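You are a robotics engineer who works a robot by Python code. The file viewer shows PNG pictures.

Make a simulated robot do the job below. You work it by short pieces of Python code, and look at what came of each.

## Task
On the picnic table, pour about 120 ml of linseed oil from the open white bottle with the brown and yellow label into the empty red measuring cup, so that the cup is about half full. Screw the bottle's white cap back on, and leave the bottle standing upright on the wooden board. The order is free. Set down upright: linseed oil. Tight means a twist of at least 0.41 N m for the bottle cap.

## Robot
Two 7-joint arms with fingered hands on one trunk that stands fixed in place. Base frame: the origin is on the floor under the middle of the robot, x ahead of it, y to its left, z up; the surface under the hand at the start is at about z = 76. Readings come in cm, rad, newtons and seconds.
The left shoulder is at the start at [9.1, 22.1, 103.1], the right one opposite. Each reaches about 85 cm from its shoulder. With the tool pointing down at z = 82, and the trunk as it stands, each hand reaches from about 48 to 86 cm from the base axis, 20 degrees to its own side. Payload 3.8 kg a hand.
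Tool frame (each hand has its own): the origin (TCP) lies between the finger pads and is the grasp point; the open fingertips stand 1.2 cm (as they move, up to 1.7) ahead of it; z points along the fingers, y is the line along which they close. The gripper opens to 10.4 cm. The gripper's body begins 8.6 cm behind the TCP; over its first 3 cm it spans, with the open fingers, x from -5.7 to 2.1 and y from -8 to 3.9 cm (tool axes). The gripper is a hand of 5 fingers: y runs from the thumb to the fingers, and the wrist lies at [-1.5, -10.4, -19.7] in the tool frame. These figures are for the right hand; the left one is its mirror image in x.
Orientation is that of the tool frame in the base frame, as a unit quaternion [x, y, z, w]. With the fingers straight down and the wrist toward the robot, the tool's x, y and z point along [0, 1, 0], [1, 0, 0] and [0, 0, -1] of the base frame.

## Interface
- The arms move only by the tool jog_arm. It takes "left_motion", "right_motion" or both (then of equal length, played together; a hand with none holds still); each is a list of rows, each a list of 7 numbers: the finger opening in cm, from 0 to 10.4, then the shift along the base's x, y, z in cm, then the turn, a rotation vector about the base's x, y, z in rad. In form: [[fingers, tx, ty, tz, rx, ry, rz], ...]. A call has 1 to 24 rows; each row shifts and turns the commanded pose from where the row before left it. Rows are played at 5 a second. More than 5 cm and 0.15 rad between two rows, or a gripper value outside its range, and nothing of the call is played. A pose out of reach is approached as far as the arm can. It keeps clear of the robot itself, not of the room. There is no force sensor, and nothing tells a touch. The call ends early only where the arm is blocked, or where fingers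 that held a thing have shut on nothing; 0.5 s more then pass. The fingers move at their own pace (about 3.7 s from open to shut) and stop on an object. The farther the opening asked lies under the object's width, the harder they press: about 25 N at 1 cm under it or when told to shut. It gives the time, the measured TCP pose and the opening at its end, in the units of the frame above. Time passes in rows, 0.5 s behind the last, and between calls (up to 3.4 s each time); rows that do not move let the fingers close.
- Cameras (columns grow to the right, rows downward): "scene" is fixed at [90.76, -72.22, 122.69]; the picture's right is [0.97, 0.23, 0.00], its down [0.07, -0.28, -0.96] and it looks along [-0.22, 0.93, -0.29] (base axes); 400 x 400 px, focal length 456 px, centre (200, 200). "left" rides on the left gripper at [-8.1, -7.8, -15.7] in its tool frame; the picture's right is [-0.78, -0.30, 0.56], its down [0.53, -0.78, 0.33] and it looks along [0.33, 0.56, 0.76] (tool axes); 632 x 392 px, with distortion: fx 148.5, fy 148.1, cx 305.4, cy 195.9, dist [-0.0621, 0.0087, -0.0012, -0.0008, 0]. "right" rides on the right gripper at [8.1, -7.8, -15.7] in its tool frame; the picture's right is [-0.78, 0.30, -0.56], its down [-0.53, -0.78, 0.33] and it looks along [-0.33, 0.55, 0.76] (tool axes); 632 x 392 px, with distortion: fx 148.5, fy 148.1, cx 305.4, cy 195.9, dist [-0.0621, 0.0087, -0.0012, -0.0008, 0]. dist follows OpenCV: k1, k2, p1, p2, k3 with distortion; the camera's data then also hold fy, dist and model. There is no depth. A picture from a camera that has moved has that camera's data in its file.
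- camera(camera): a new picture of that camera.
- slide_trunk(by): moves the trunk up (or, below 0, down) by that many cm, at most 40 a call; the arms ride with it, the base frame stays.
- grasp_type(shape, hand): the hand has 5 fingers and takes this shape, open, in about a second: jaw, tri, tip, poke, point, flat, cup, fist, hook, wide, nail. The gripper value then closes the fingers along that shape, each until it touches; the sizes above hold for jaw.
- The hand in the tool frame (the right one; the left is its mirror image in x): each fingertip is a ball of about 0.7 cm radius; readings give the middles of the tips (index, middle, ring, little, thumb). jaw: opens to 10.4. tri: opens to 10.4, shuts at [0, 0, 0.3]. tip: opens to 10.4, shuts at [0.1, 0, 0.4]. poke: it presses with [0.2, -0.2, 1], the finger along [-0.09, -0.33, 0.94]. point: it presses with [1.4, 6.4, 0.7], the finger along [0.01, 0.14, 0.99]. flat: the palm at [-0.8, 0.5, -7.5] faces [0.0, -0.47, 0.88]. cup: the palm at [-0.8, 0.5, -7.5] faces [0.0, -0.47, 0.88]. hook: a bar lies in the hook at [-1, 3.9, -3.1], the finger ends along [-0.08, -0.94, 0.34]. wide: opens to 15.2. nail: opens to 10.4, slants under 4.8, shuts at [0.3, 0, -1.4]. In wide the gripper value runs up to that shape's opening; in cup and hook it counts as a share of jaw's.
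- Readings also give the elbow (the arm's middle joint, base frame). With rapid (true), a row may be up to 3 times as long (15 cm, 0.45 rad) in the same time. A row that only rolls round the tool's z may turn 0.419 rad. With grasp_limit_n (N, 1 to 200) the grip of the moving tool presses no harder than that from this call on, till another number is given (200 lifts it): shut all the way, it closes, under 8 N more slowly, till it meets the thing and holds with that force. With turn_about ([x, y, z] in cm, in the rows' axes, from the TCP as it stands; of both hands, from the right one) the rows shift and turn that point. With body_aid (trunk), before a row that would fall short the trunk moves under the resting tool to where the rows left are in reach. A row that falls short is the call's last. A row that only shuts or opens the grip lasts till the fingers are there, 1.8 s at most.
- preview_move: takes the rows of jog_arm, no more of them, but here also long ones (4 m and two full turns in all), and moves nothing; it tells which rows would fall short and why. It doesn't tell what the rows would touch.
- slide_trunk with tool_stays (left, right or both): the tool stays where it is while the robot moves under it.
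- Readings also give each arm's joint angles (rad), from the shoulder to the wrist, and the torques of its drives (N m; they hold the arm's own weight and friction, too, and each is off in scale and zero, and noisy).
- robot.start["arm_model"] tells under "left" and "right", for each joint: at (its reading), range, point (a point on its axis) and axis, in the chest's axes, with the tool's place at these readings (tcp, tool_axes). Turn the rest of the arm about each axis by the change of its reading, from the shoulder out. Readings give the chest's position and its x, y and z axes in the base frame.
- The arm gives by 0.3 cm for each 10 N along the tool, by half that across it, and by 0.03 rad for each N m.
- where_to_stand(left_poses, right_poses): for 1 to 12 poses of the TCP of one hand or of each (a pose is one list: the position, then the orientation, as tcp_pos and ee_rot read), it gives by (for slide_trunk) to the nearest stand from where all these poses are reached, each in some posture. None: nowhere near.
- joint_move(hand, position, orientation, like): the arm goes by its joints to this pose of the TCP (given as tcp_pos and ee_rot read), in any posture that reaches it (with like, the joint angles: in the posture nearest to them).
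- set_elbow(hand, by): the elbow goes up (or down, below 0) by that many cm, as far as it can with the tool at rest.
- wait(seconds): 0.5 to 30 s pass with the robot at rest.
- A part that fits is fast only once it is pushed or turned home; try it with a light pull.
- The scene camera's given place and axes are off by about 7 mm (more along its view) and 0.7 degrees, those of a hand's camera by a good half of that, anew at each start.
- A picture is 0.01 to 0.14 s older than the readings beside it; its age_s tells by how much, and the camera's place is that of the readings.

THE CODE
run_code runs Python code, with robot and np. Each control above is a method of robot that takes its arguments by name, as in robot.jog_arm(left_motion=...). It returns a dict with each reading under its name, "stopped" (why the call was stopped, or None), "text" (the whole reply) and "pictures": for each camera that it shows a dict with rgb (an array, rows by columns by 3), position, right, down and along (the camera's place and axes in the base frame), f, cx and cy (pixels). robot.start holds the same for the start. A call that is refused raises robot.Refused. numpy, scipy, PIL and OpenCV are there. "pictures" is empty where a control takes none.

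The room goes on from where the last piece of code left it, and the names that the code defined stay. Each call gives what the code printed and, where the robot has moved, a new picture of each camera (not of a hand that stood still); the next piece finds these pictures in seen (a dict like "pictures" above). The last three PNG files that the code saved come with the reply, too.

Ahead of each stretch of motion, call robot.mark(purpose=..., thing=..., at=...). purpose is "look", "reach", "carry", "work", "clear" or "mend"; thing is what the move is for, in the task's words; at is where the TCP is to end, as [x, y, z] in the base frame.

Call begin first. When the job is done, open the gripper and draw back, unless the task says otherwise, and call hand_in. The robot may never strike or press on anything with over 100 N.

Request:
begin()

```text
The code runs in /workdir/runs/start0.
time: 0.0
left_tcp_pos: [33.67, 49.22, 110.38]
left_ee_rot: [0.707, 0.707, 0.0, 0.0]
left_grip_width: 10.38
left_shape: jaw
left_fingertips: [[-0.61, 5.83, 0.36], [1.16, 5.92, 0.39], [2.76, 6.02, -0.05], [4.26, 5.65, -1.94], [0.02, -5.92, 0.21]]
left_joint angles: [-0.202, 1.386, 1.578, 1.866, 1.623, -2.011, 0.12]
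left_joint torques: [1.97, 8.3, 3.25, -0.31, -0.02, 0.83, -0.05]
left_elbow: [7.83, 51.25, 100.85]
right_tcp_pos: [58.44, 2.45, 107.87]
right_ee_rot: [0.707, 0.707, 0.0, 0.0]
right_grip_width: 10.38
right_shape: jaw
right_fingertips: [[0.57, 5.74, 0.26], [-1.13, 5.92, 0.39], [-2.81, 5.92, -0.01], [-4.3, 5.65, -1.97], [0.03, -5.94, 0.18]]
right_joint angles: [2.182, 0.241, -1.25, 1.393, -1.927, 1.74, -2.072]
right_joint torques: [10.05, 1.72, 6.81, 0.23, -0.71, -0.18, 0.01]
right_elbow: [36.11, -26.48, 113.35]
trunk travel left (down, up): [-12.4, 33.3]
chest position: [5.24, 0.06, 104.15]
chest axes: [[0.9587, 0.0003, -0.2844], [-0.0004, 1.0, -0.0001], [0.2844, 0.0002, 0.9587]]
at 0 s; pictures: scene, right, left
```

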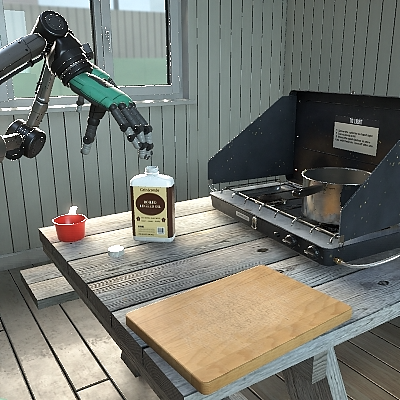

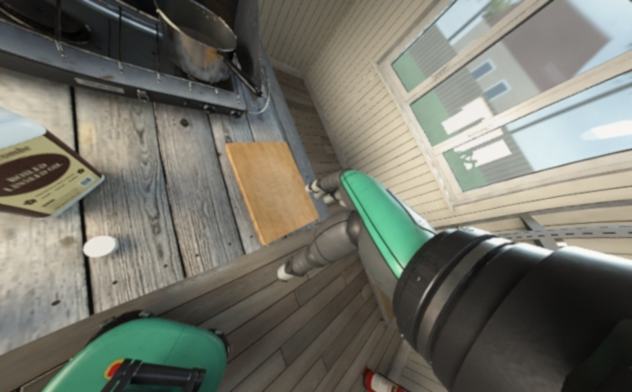

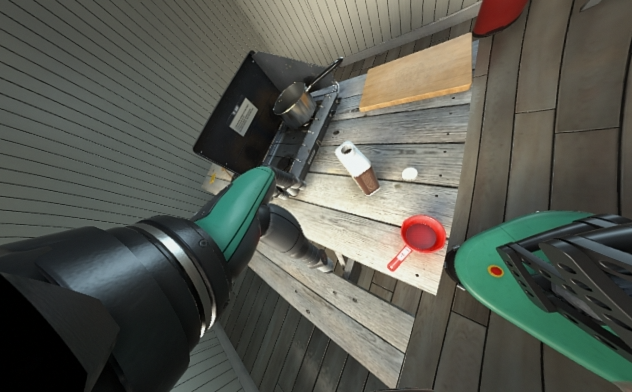

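```python
import numpy as np, cv2, json
from PIL import Image
print(robot.start.keys())
S=robot.start
print(S['text'])
print(S['arm_model'])
for k,p in S['pictures'].items():
    print(k,{a:(b if a!='rgb' else b.shape) for a,b in p.items()})
def up(p,box,s,name):
    im=Image.fromarray(p['rgb']).crop(box); im=im.resize((im.width*s,im.height*s),Image.BICUBIC); im.save(name)
up(S['pictures']['scene'],(0,0,400,400),3,'a.png')
up(S['pictures']['left'],(300,20,500,300),4,'b.png')
up(S['pictures']['right'],(0,80,340,300),4,'c.png')
```

```text
dict_keys(['stopped', 'text', 'time', 'left_tcp_pos', 'left_ee_rot', 'left_grip_width', 'left_shape', 'left_fingertips', 'left_joint angles', 'left_joint torques', 'left_elbow', 'right_tcp_pos', 'right_ee_rot', 'right_grip_width', 'right_shape', 'right_fingertips', 'right_joint angles', 'right_joint torques', 'right_elbow', 'trunk travel left (down, up)', 'chest position', 'chest axes', 'pictures', 'arm_model'])
time: 0.0
left_tcp_pos: [33.67, 49.22, 110.38]
left_ee_rot: [0.707, 0.707, 0.0, 0.0]
left_grip_width: 10.38
left_shape: jaw
left_fingertips: [[-0.61, 5.83, 0.36], [1.16, 5.92, 0.39], [2.76, 6.02, -0.05], [4.26, 5.65, -1.94], [0.02, -5.92, 0.21]]
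left_joint angles: [-0.202, 1.386, 1.578, 1.866, 1.623, -2.011, 0.12]
left_joint torques: [1.97, 8.3, 3.25, -0.31, -0.02, 0.83, -0.05]
left_elbow: [7.83, 51.25, 100.85]
right_tcp_pos: [58.44, 2.45, 107.87]
right_ee_rot: [0.707, 0.707, 0.0, 0.0]
right_grip_width: 10.38
right_shape: jaw
right_fingertips: [[0.57, 5.74, 0.26], [-1.13, 5.92, 0.39], [-2.81, 5.92, -0.01], [-4.3, 5.65, -1.97], [0.03, -5.94, 0.18]]
right_joint angles: [2.182, 0.241, -1.25, 1.393, -1.927, 1.74, -2.072]
right_joint torques: [10.05, 1.72, 6.81, 0.23, -0.71, -0.18, 0.01]
right_elbow: [36.11, -26.48, 113.35]
trunk travel left (down, up): [-12.4, 33.3]
chest position: [5.24, 0.06, 104.15]
chest axes: [[0.9587, 0.0003, -0.2844], [-0.0004, 1.0, -0.0001], [0.2844, 0.0002, 0.9587]]
{'left': {'at': [-0.20193, 1.38562, 1.57813, 1.86523, 1.62403, -2.0101, 0.1206], 'range': [[-1.15192, 2.96706], [-0.40143, 2.56563], [-2.56563, 2.56563], [0.03491, 2.51327], [-2.86234, 2.86234], [-2.00713, 2.00713], [-3.00197, 3.00197]], 'point': [[3.96, 15.19, 0.02], [3.96, 22.1, 0.02], [3.64, 30.71, -1.56], [3.45, 51.34, -2.39], [5.52, 53.14, 8.17], [9.81, 50.7, 29.92], [14.23, 50.7, 26.65]], 'axis': [[0.0, -1.0, -0.0001], [0.9797, 0.0001, -0.2003], [0.0369, -0.9829, 0.1802], [0.9812, 0.0014, -0.1932], [-0.1922, 0.1092, -0.9753], [-0.0719, -0.9927, -0.097], [-0.8041, 0.0001, 0.5945]], 'slides': [False, False, False, False, False, False, False], 'tcp': [25.43, 49.2, 13.98], 'tool_axes': [[0.0003, 1.0, 0.0003], [0.9587, -0.0004, 0.2844], [0.2844, 0.0002, -0.9587]]}, 'right': {'at': [2.18166, 0.24016, -1.25018, 1.3926, -1.92632, 1.74062, -2.07118], 'range': [[-1.15192, 2.96706], [-0.40143, 2.56563], [-2.56563, 2.56563], [0.03491, 2.51327], [-2.86234, 2.86234], [-2.00713, 2.00713], [-3.00197, 3.00197]], 'point': [[3.96, -15.22, 0.02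], [3.96, -22.12, 0.02], [10.93, -24.21, 4.9], [27.21, -26.34, 17.44], [31.04, -18.44, 23.9], [34.28, 0.85, 34.61], [38.7, 0.85, 31.34]], 'axis': [[0.0, -1.0, -0.0001], [0.5738, 0.0001, -0.819], [0.7955, -0.2379, 0.5573], [-0.6059, -0.3062, 0.7342], [0.145, 0.865, 0.4804], [-0.5223, 0.4793, -0.7053], [0.8037, 0.0004, -0.595]], 'slides': [False, False, False, False, False, False, False], 'tcp': [49.89, 2.36, 18.66], 'tool_axes': [[-0.0006, 1.0, -0.0002], [0.9589, 0.0007, 0.2838], [0.2838, 0.0, -0.9589]]}}
scene {'position': array([ 90.76, -72.22, 122.69]), 'right': array([0.9732, 0.2301, 0.    ]), 'down': array([ 0.0659, -0.2785, -0.9582]), 'along': array([-0.2205,  0.9325, -0.2862]), 'f': 455.7, 'cx': 200.0, 'cy': 200.0, 'age_s': 0.119, 'rgb': (400, 400, 3)}
right {'position': array([ 50.59,  10.53, 123.64]), 'right': array([ 0.2976, -0.7763,  0.5558]), 'down': array([-0.7763, -0.5356, -0.3325]), 'along': array([ 0.5557, -0.3325, -0.762 ]), 'f': 148.5, 'cx': 305.4, 'cy': 195.9, 'fy': 148.1, 'dist': array([-0.0621,  0.0087, -0.0012, -0.0008,  0.    ]), 'model': 'radial', 'age_s': 0.041, 'rgb': (392, 632, 3)}
left {'position': array([ 25.9 ,  41.09, 126.1 ]), 'right': array([-0.2963, -0.7763, -0.5563]), 'down': array([-0.7767,  0.5349, -0.3326]), 'along': array([ 0.5557,  0.3336, -0.7615]), 'f': 148.5, 'cx': 305.4, 'cy': 195.9, 'fy': 148.1, 'dist': array([-0.0621,  0.0087, -0.0012, -0.0008,  0.    ]), 'model': 'radial', 'age_s': 0.02, 'rgb': (392, 632, 3)}
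at 0 s; pictures: a.png, b.png, c.png
```

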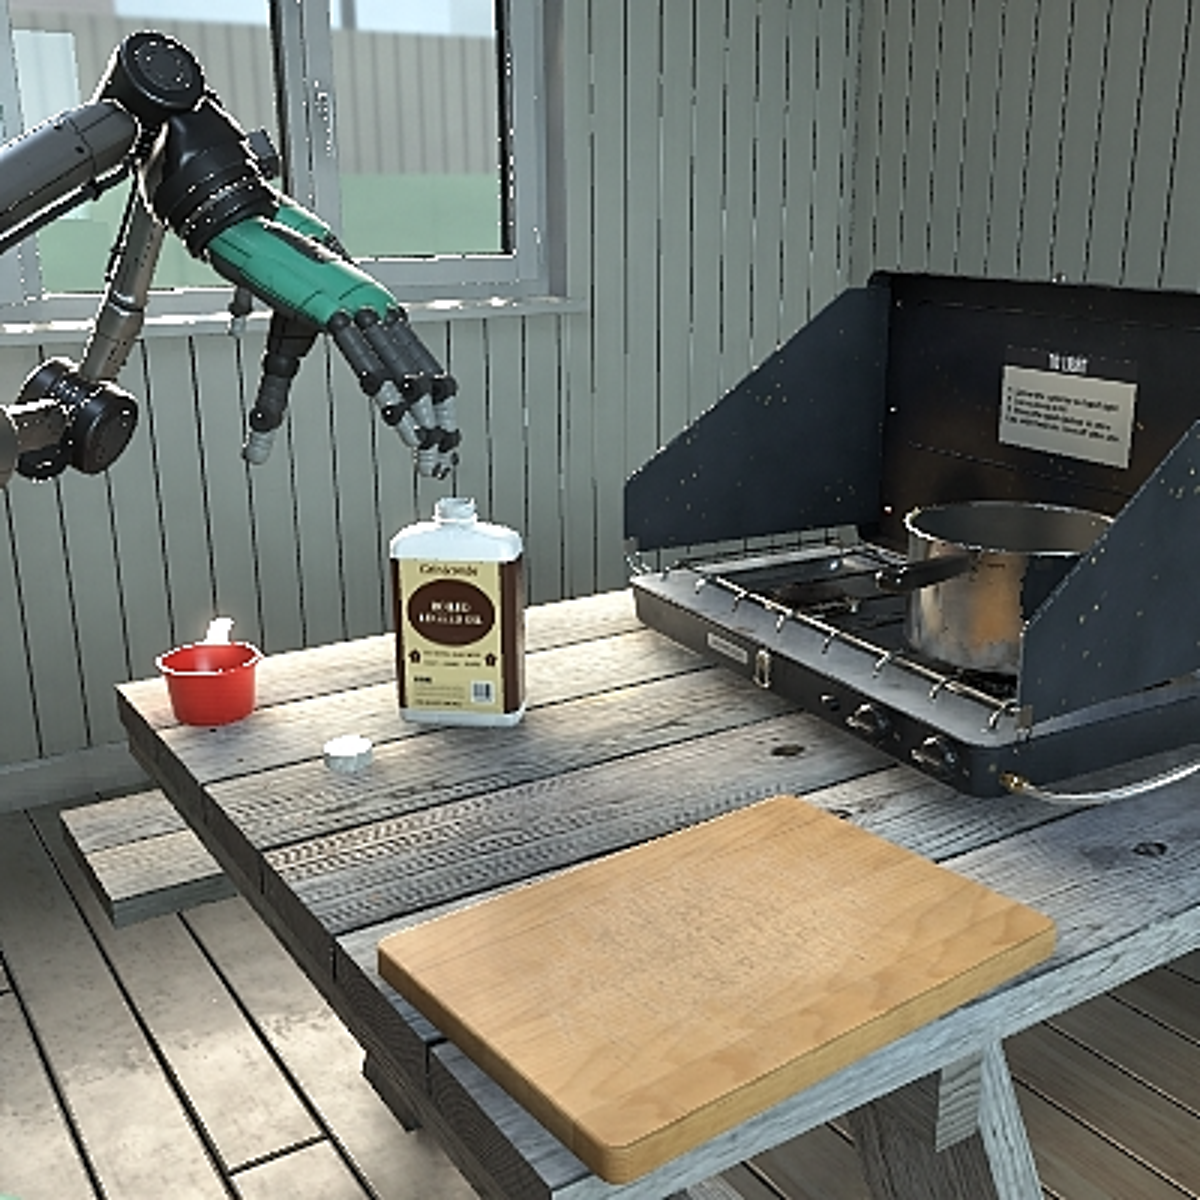

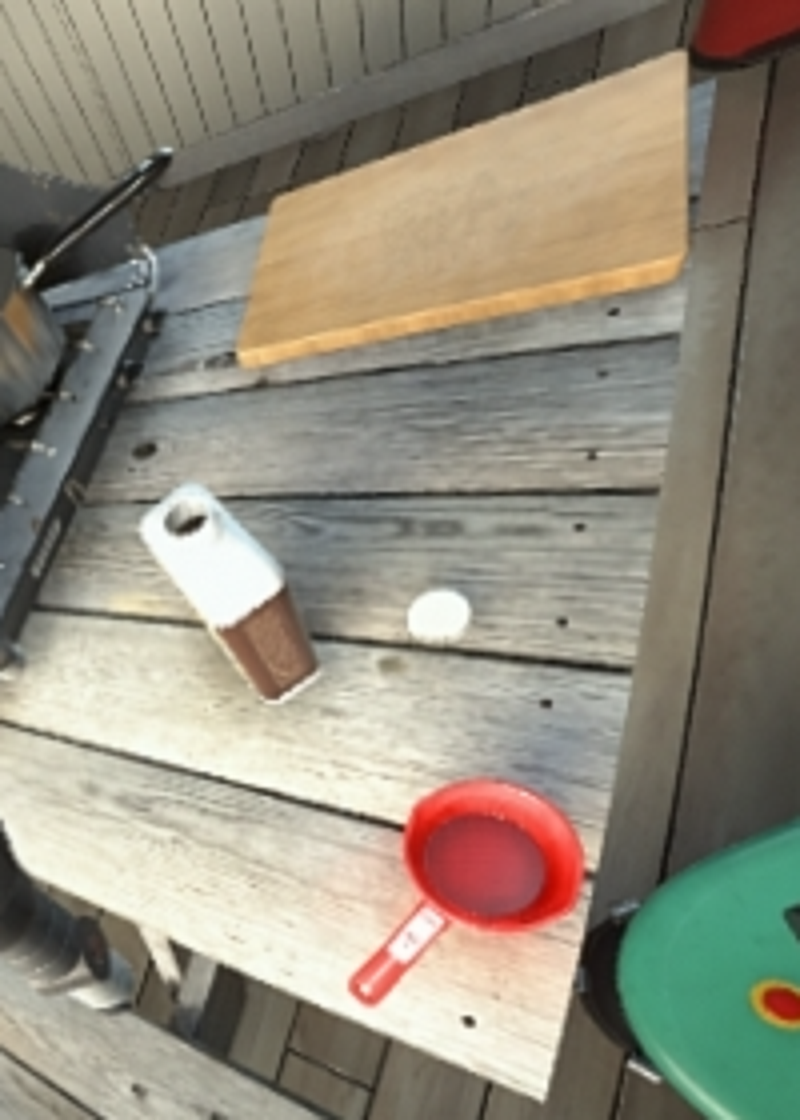

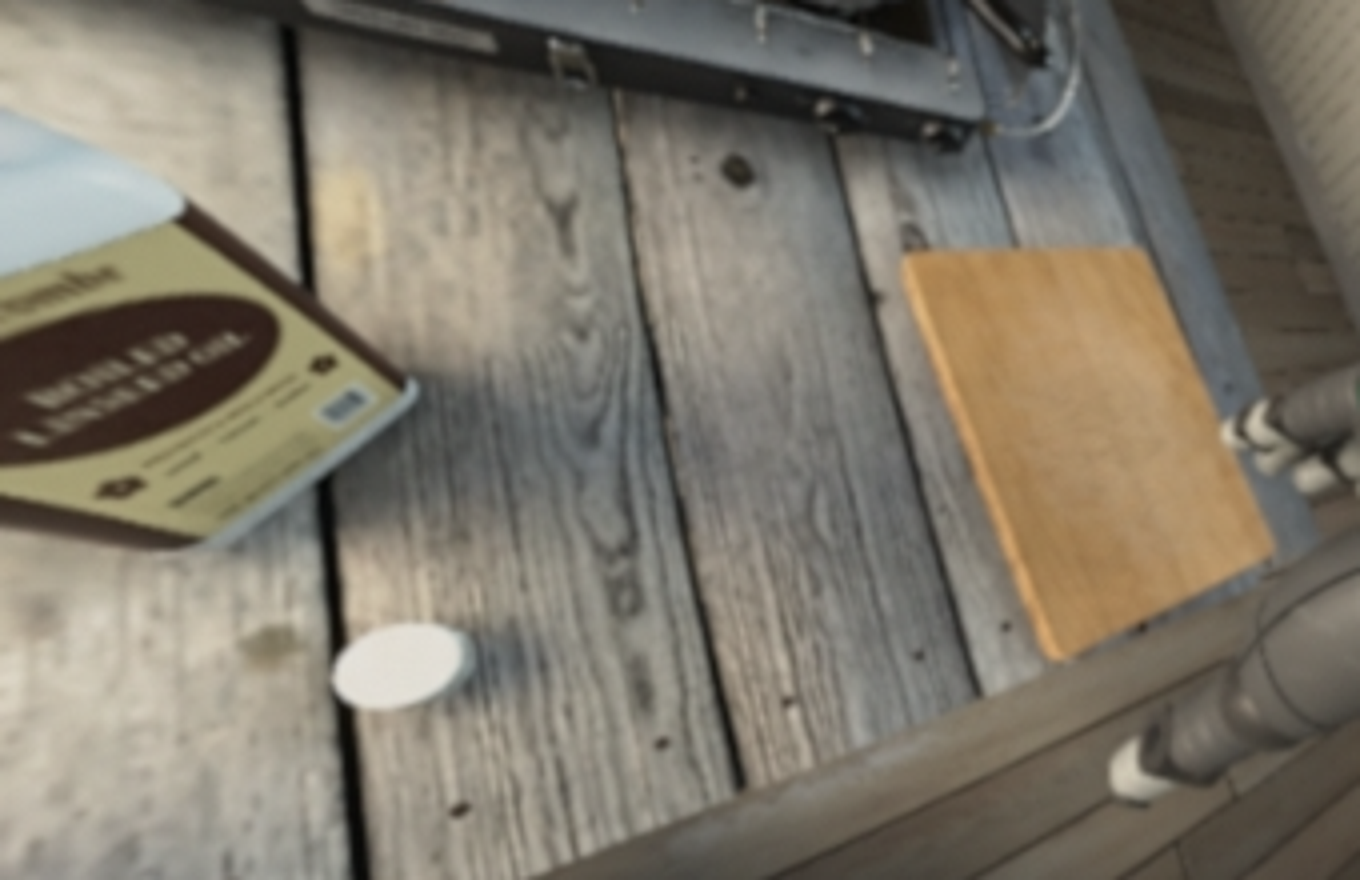

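```python
from scipy.spatial.transform import Rotation as Rot
from scipy.optimize import least_squares
np.set_printoptions(precision=3,suppress=True,linewidth=150)
def Kd(p):
    K=np.array([[p['f'],0,p['cx']],[0,p.get('fy',p['f']),p['cy']],[0,0,1.]]); d=np.array(p.get('dist',np.zeros(5)),float); return K,d
def Rc(p): return np.stack([p['right'],p['down'],p['along']],1)
def ray(p,u,v):
    K,d=Kd(p)
    x=cv2.undistortPointsIter(np.array([[[u,v]]],float),K,d,None,None,(cv2.TERM_CRITERIA_COUNT|cv2.TERM_CRITERIA_EPS,200,1e-9))[0,0]
    r=Rc(p)@np.array([x[0],x[1],1]); return r/np.linalg.norm(r)
def proj(p,X):
    X=np.atleast_2d(np.array(X,float)); K,d=Kd(p)
    Xc=(X-p['position'])@Rc(p)
    return cv2.projectPoints(Xc,np.zeros(3),np.zeros(3),K,d)[0][:,0]
def onz(p,u,v,z):
    r=ray(p,u,v); return p['position']+r*(z-p['position'][2])/r[2]
def tri(*obs):
    A=np.zeros((3,3));b=np.zeros(3)
    for p,u,v in obs:
        r=ray(p,u,v);M=np.eye(3)-np.outer(r,r);A+=M;b+=M@p['position']
    X=np.linalg.solve(A,b)
    return X,[round(float(np.linalg.norm(np.cross(X-p['position'],ray(p,u,v)))),2) for p,u,v in obs]
P0=S['pictures'];sc,L0,R0=P0['scene'],P0['left'],P0['right']
def crop(p,box,s,name,pts=None,lines=None,grid=True,gamma=1.0):
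    a=p['rgb']
    if gamma!=1.0: a=(255*(a/255.)**gamma).astype(np.uint8)
    im=Image.fromarray(np.clip(a,0,255).astype(np.uint8)).crop(box); im=im.resize((im.width*s,im.height*s),Image.BICUBIC)
    a=np.array(im).copy()
    f=lambda q:(int(round((q[0]+.5-box[0])*s)),int(round((q[1]+.5-box[1])*s)))
    if grid:
        st=10 if s>=6 else 20
        for u in range((box[0]//st+1)*st,box[2],st):
            x=f((u,0))[0]; cv2.line(a,(x,0),(x,8),(255,255,0),1); cv2.putText(a,str(u),(x-12,20),0,.4,(255,255,0),1)
        for v in range((box[1]//st+1)*st,box[3],st):
            y=f((0,v))[1]; cv2.line(a,(0,y),(8,y),(255,255,0),1); cv2.putText(a,str(v),(10,y+4),0,.4,(255,255,0),1)
    if pts is not None:
        for q in proj(p,pts): cv2.circle(a,f(q),3,(0,255,0),-1)
    if lines is not None:
        for l in lines:
            q=proj(p,l); cv2.polylines(a,[np.array([f(x) for x in q],np.int32)],False,(0,255,255),1,cv2.LINE_AA)
    Image.fromarray(a).save(name)
print('cap',tri((sc,348/3-.5,745/3-.5),(L0,300+439/4-.5,20+613/4-.5),(R0,400/4-.5,80+667/4-.5)))
print('mouth',tri((sc,455/3-.5,502/3-.5),(L0,300+185/4-.5,20+519/4-.5)))
print('cuprim',tri((sc,209/3-.5,658/3-.5),(L0,300+494/4-.5,20+855/4-.5)))
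print('knot',tri((sc,787/3-.5,750/3-.5),(L0,300+145/4-.5,20+450/4-.5),(R0,737/4-.5,80+171/4-.5)))
print('board c1',tri((sc,787/3-.5,793/3-.5),(L0,300+237/4-.5,20+349/4-.5),(R0,908/4-.5,80+254/4-.5)))
print('board c2',tri((sc,375/3-.5,943/3-.5),(L0,300+688/4-.5,20+255/4-.5),(R0,1060/4-.5,80+660/4-.5)))
print('board c3',tri((sc,615/3-.5,1155/3-.5),(L0,300+688/4-.5,20+48/4-.5),(R0,1277/4-.5,80+552/4-.5)))
print('board c4',tri((sc,1062/3-.5,920/3-.5),(L0,300+272/4-.5,20+198/4-.5),(R0,1143/4-.5,80+248/4-.5)))
print('table corner',tri((sc,116/3-.5,686/3-.5),(L0,300+546/4-.5,20+1101/4-.5)))
crop(sc,(115,155,195,250),12,'a.png')
crop(sc,(40,195,135,265),12,'b.png')
crop(L0,(325,130,455,280),8,'c.png')
```

```text
cap (array([45.542, 27.493, 78.197]), [0.46, 0.46, 0.18])
mouth (array([51.489, 39.174, 96.946]), [0.34, 0.34])
cuprim (array([28.954, 35.138, 81.884]), [0.54, 0.54])
knot (array([81.286, 37.132, 77.228]), [0.24, 0.24, 0.23])
board c1 (array([82.564, 23.742, 79.275]), [0.2, 0.25, 0.23])
board c2 (array([60.007, -2.569, 78.397]), [0.1, 0.11, 0.14])
board c3 (array([ 78.472, -18.262,  78.315]), [0.2, 0.33, 0.15])
board c4 (array([101.009,   8.546,  78.989]), [0.28, 0.29, 0.3])
table corner (array([15.879, 40.127, 76.166]), [0.73, 0.73])
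at 0 s; pictures: a.png, b.png, c.png
```

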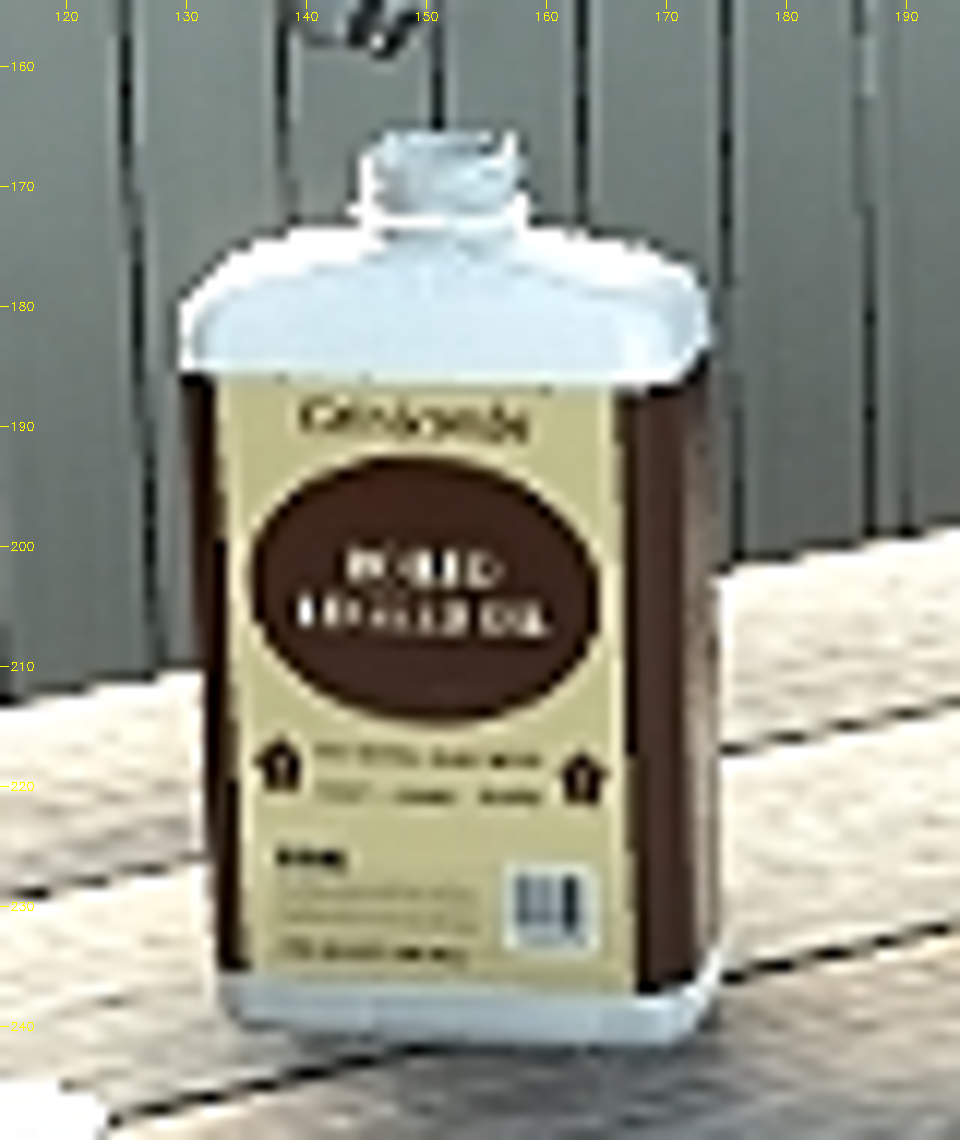

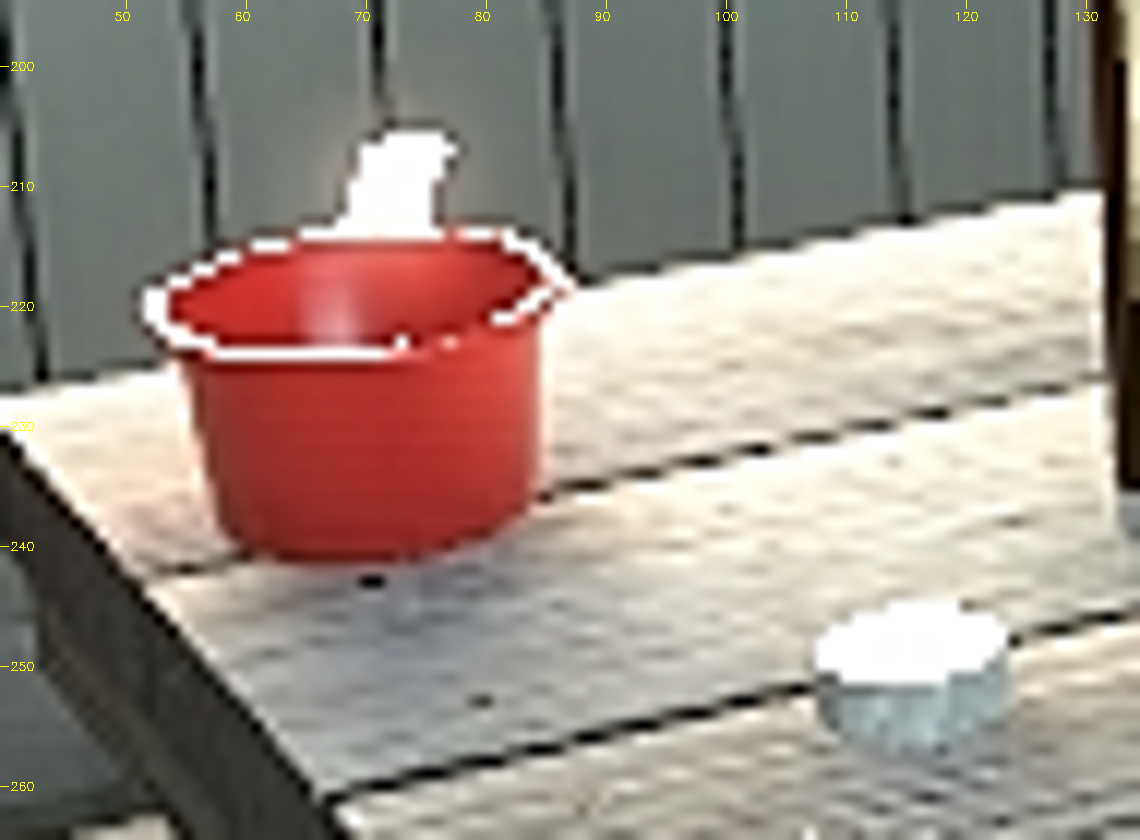

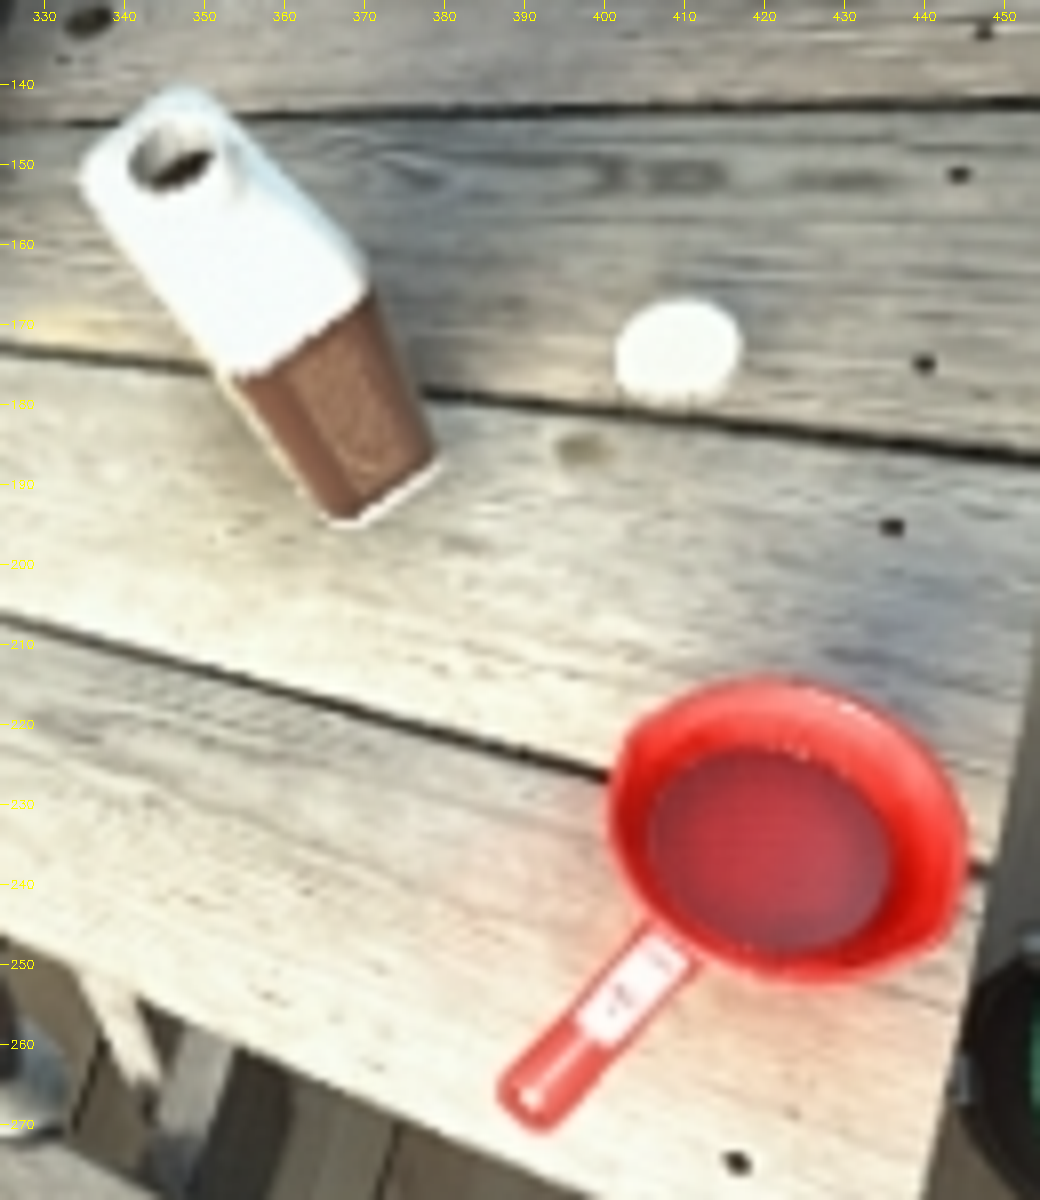

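```python
def ortho(p,z,x0,x1,y0,y1,s,name=None,step=10):
    # picture: right = -y, up = +x
    xs=np.arange(x1,x0,-1/s); ys=np.arange(y1,y0,-1/s)
    X,Y=np.meshgrid(xs,ys,indexing='ij'); Pn=np.stack([X,Y,np.full_like(X,z)],-1).reshape(-1,3)
    Xc=(Pn-p['position'])@Rc(p); K,d=Kd(p)
    x=Xc[:,0]/Xc[:,2];y=Xc[:,1]/Xc[:,2];r2=x*x+y*y
    k=1+d[0]*r2+d[1]*r2*r2
    xd=x*k+2*d[2]*x*y+d[3]*(r2+2*x*x); yd=y*k+d[2]*(r2+2*y*y)+2*d[3]*x*y
    u=K[0,0]*xd+K[0,2];v=K[1,1]*yd+K[1,2]; u[Xc[:,2]<=0]=-10
    a=cv2.remap(p['rgb'],u.reshape(X.shape).astype(np.float32),v.reshape(X.shape).astype(np.float32),cv2.INTER_CUBIC)
    if name:
        a=a.copy()
        for x in np.arange(np.ceil(x0/step)*step,x1,step):
            r=int((x1-x)*s); cv2.line(a,(0,r),(10,r),(255,255,0)); cv2.putText(a,'x%g'%x,(12,r+4),0,.45,(255,0,255),1)
        for y in np.arange(np.ceil(y0/step)*step,y1,step):
            c=int((y1-y)*s); cv2.line(a,(c,0),(c,10),(255,255,0)); cv2.putText(a,'y%g'%y,(c-12,24),0,.45,(255,0,255),1)
        Image.fromarray(a).save(name)
    return a
for p,n in((sc,'a'),(L0,'b'),(R0,'c')): ortho(p,76,10,110,-30,70,10,n+'.png')
```

```text
at 0 s; pictures: a.png, b.png, c.png
```

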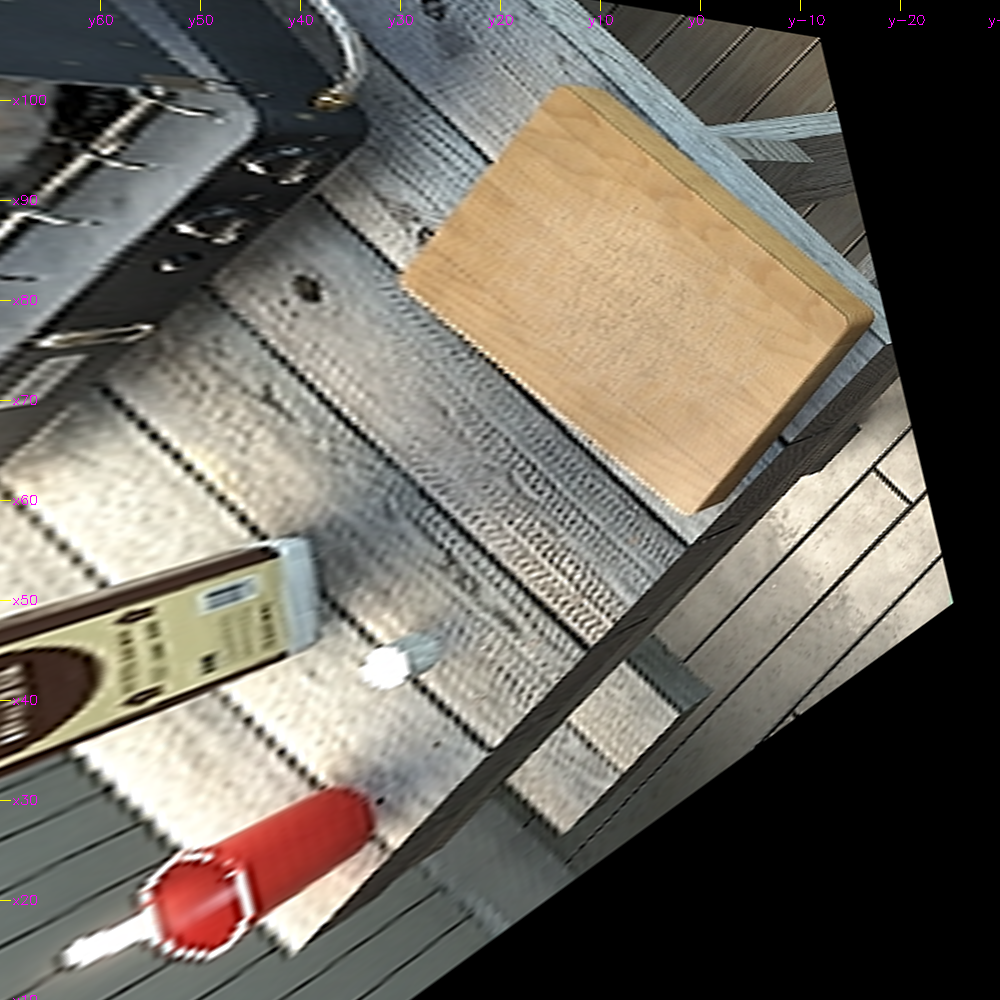

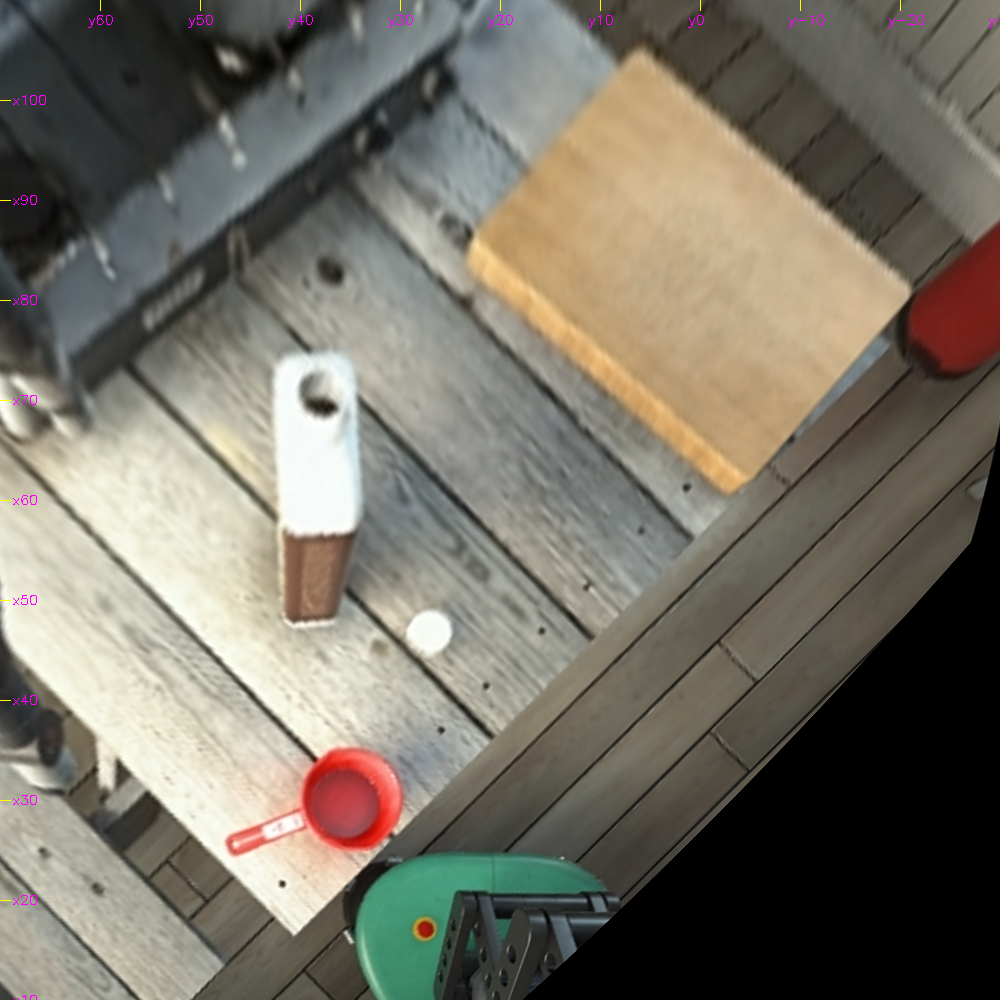

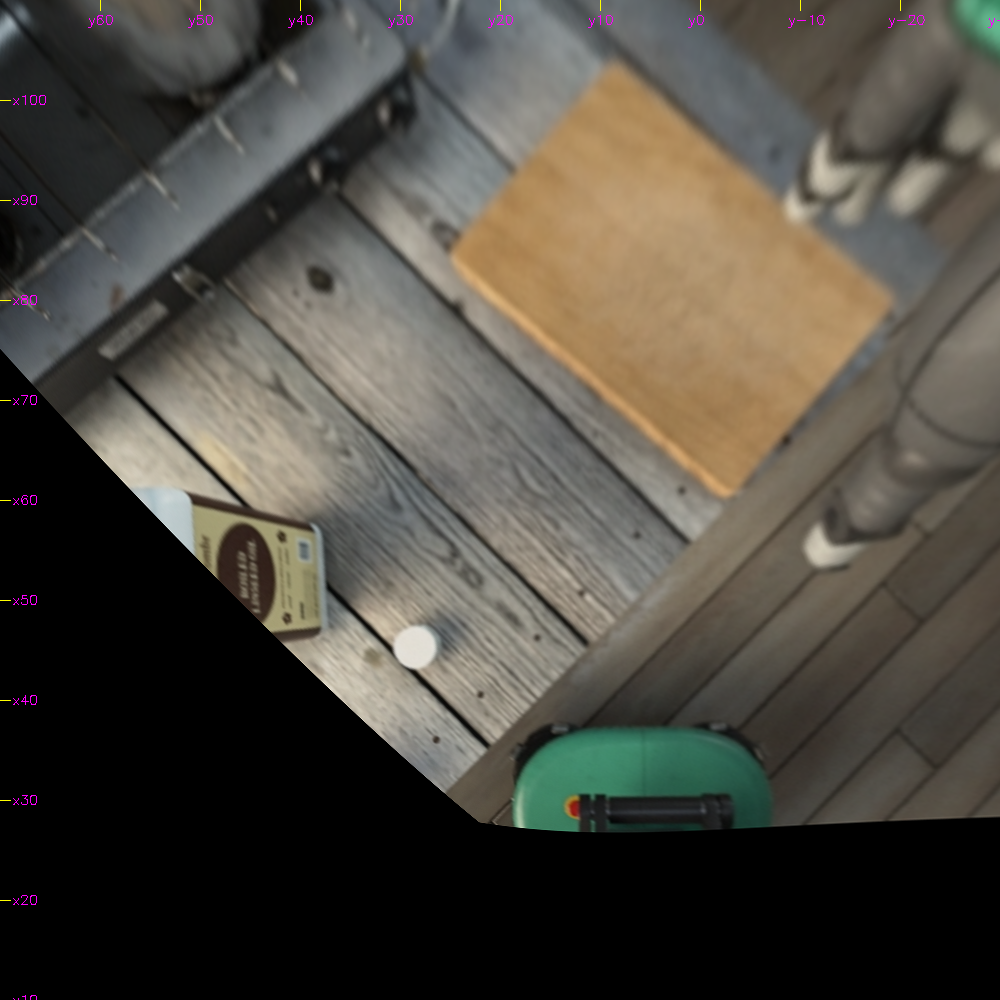

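```python
def o2px(p,c,r,z=76,x1=110,y1=70,s=10): return proj(p,[x1-r/s,y1-c/s,z])[0]
def darkc(p,uv,rad=2.5):
    g=p['rgb'].astype(float).mean(2); u,v=uv
    for it in range(4):
        U,V=np.meshgrid(np.arange(int(u)-6,int(u)+8),np.arange(int(v)-6,int(v)+8))
        G=g[V,U]; d=np.hypot(U-u,V-v); bg=np.median(G[(d>rad)&(d<rad+2.5)])
        w=np.clip(bg-G-0.25*(bg-G[d<=rad].min()),0,None)*(d<=rad)
        u,v=(w*U).sum()/w.sum(),(w*V).sum()/w.sum()
    return np.array([u,v])
def vlines(p,minlen=25,tol=2.0):
    g=cv2.cvtColor(p['rgb'],cv2.COLOR_RGB2GRAY); g2=cv2.resize(g,None,fx=2,fy=2,interpolation=cv2.INTER_CUBIC)
    ls=cv2.createLineSegmentDetector().detect(g2)[0].reshape(-1,4); ls=(ls+.5)/2-.5
    out=[]
    for l in ls:
        n=np.hypot(l[0]-l[2],l[1]-l[3])
        if n<minlen: continue
        a,b=ray(p,*l[:2]),ray(p,*l[2:]); m=np.cross(a,b); m/=np.linalg.norm(m)
        if abs(m[2])<np.radians(tol) and min(a[2],b[2])>-0.62: out.append(l)
    return np.array(out)
for p,n in ((sc,'a'),(L0,'b'),(R0,'c')):
    vl=vlines(p); a=cv2.resize(p['rgb'],None,fx=2,fy=2)
    for l in vl: cv2.line(a,tuple((l[:2]*2).astype(int)),tuple((l[2:]*2).astype(int)),(255,0,0),1)
    Image.fromarray(a).save(n+'.png')
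    N=[];W=[]
    for l in vl:
        m=np.cross(ray(p,*l[:2]),ray(p,*l[2:])); N.append(m/np.linalg.norm(m));W.append(np.hypot(l[0]-l[2],l[1]-l[3]))
    N=np.array(N);W=np.array(W)
    r=least_squares(lambda x:W*(N@np.array([x[0],x[1],1]))/.25,[0,0],loss='cauchy')
    print(n,len(vl),np.degrees(r.x),np.degrees(np.sqrt(np.diag(np.linalg.inv(r.jac.T@r.jac)))),np.median(abs(r.fun)))
```

```text
a 101 [-0.43  -0.045] [0.071 0.148] 0.7441867125160121
b 114 [-0.296 -0.154] [0.087 0.058] 0.9226965887461127
c 80 [ 0.103 -0.308] [0.119 0.102] 0.9537253733034858
at 0 s; pictures: a.png, b.png, c.png
```

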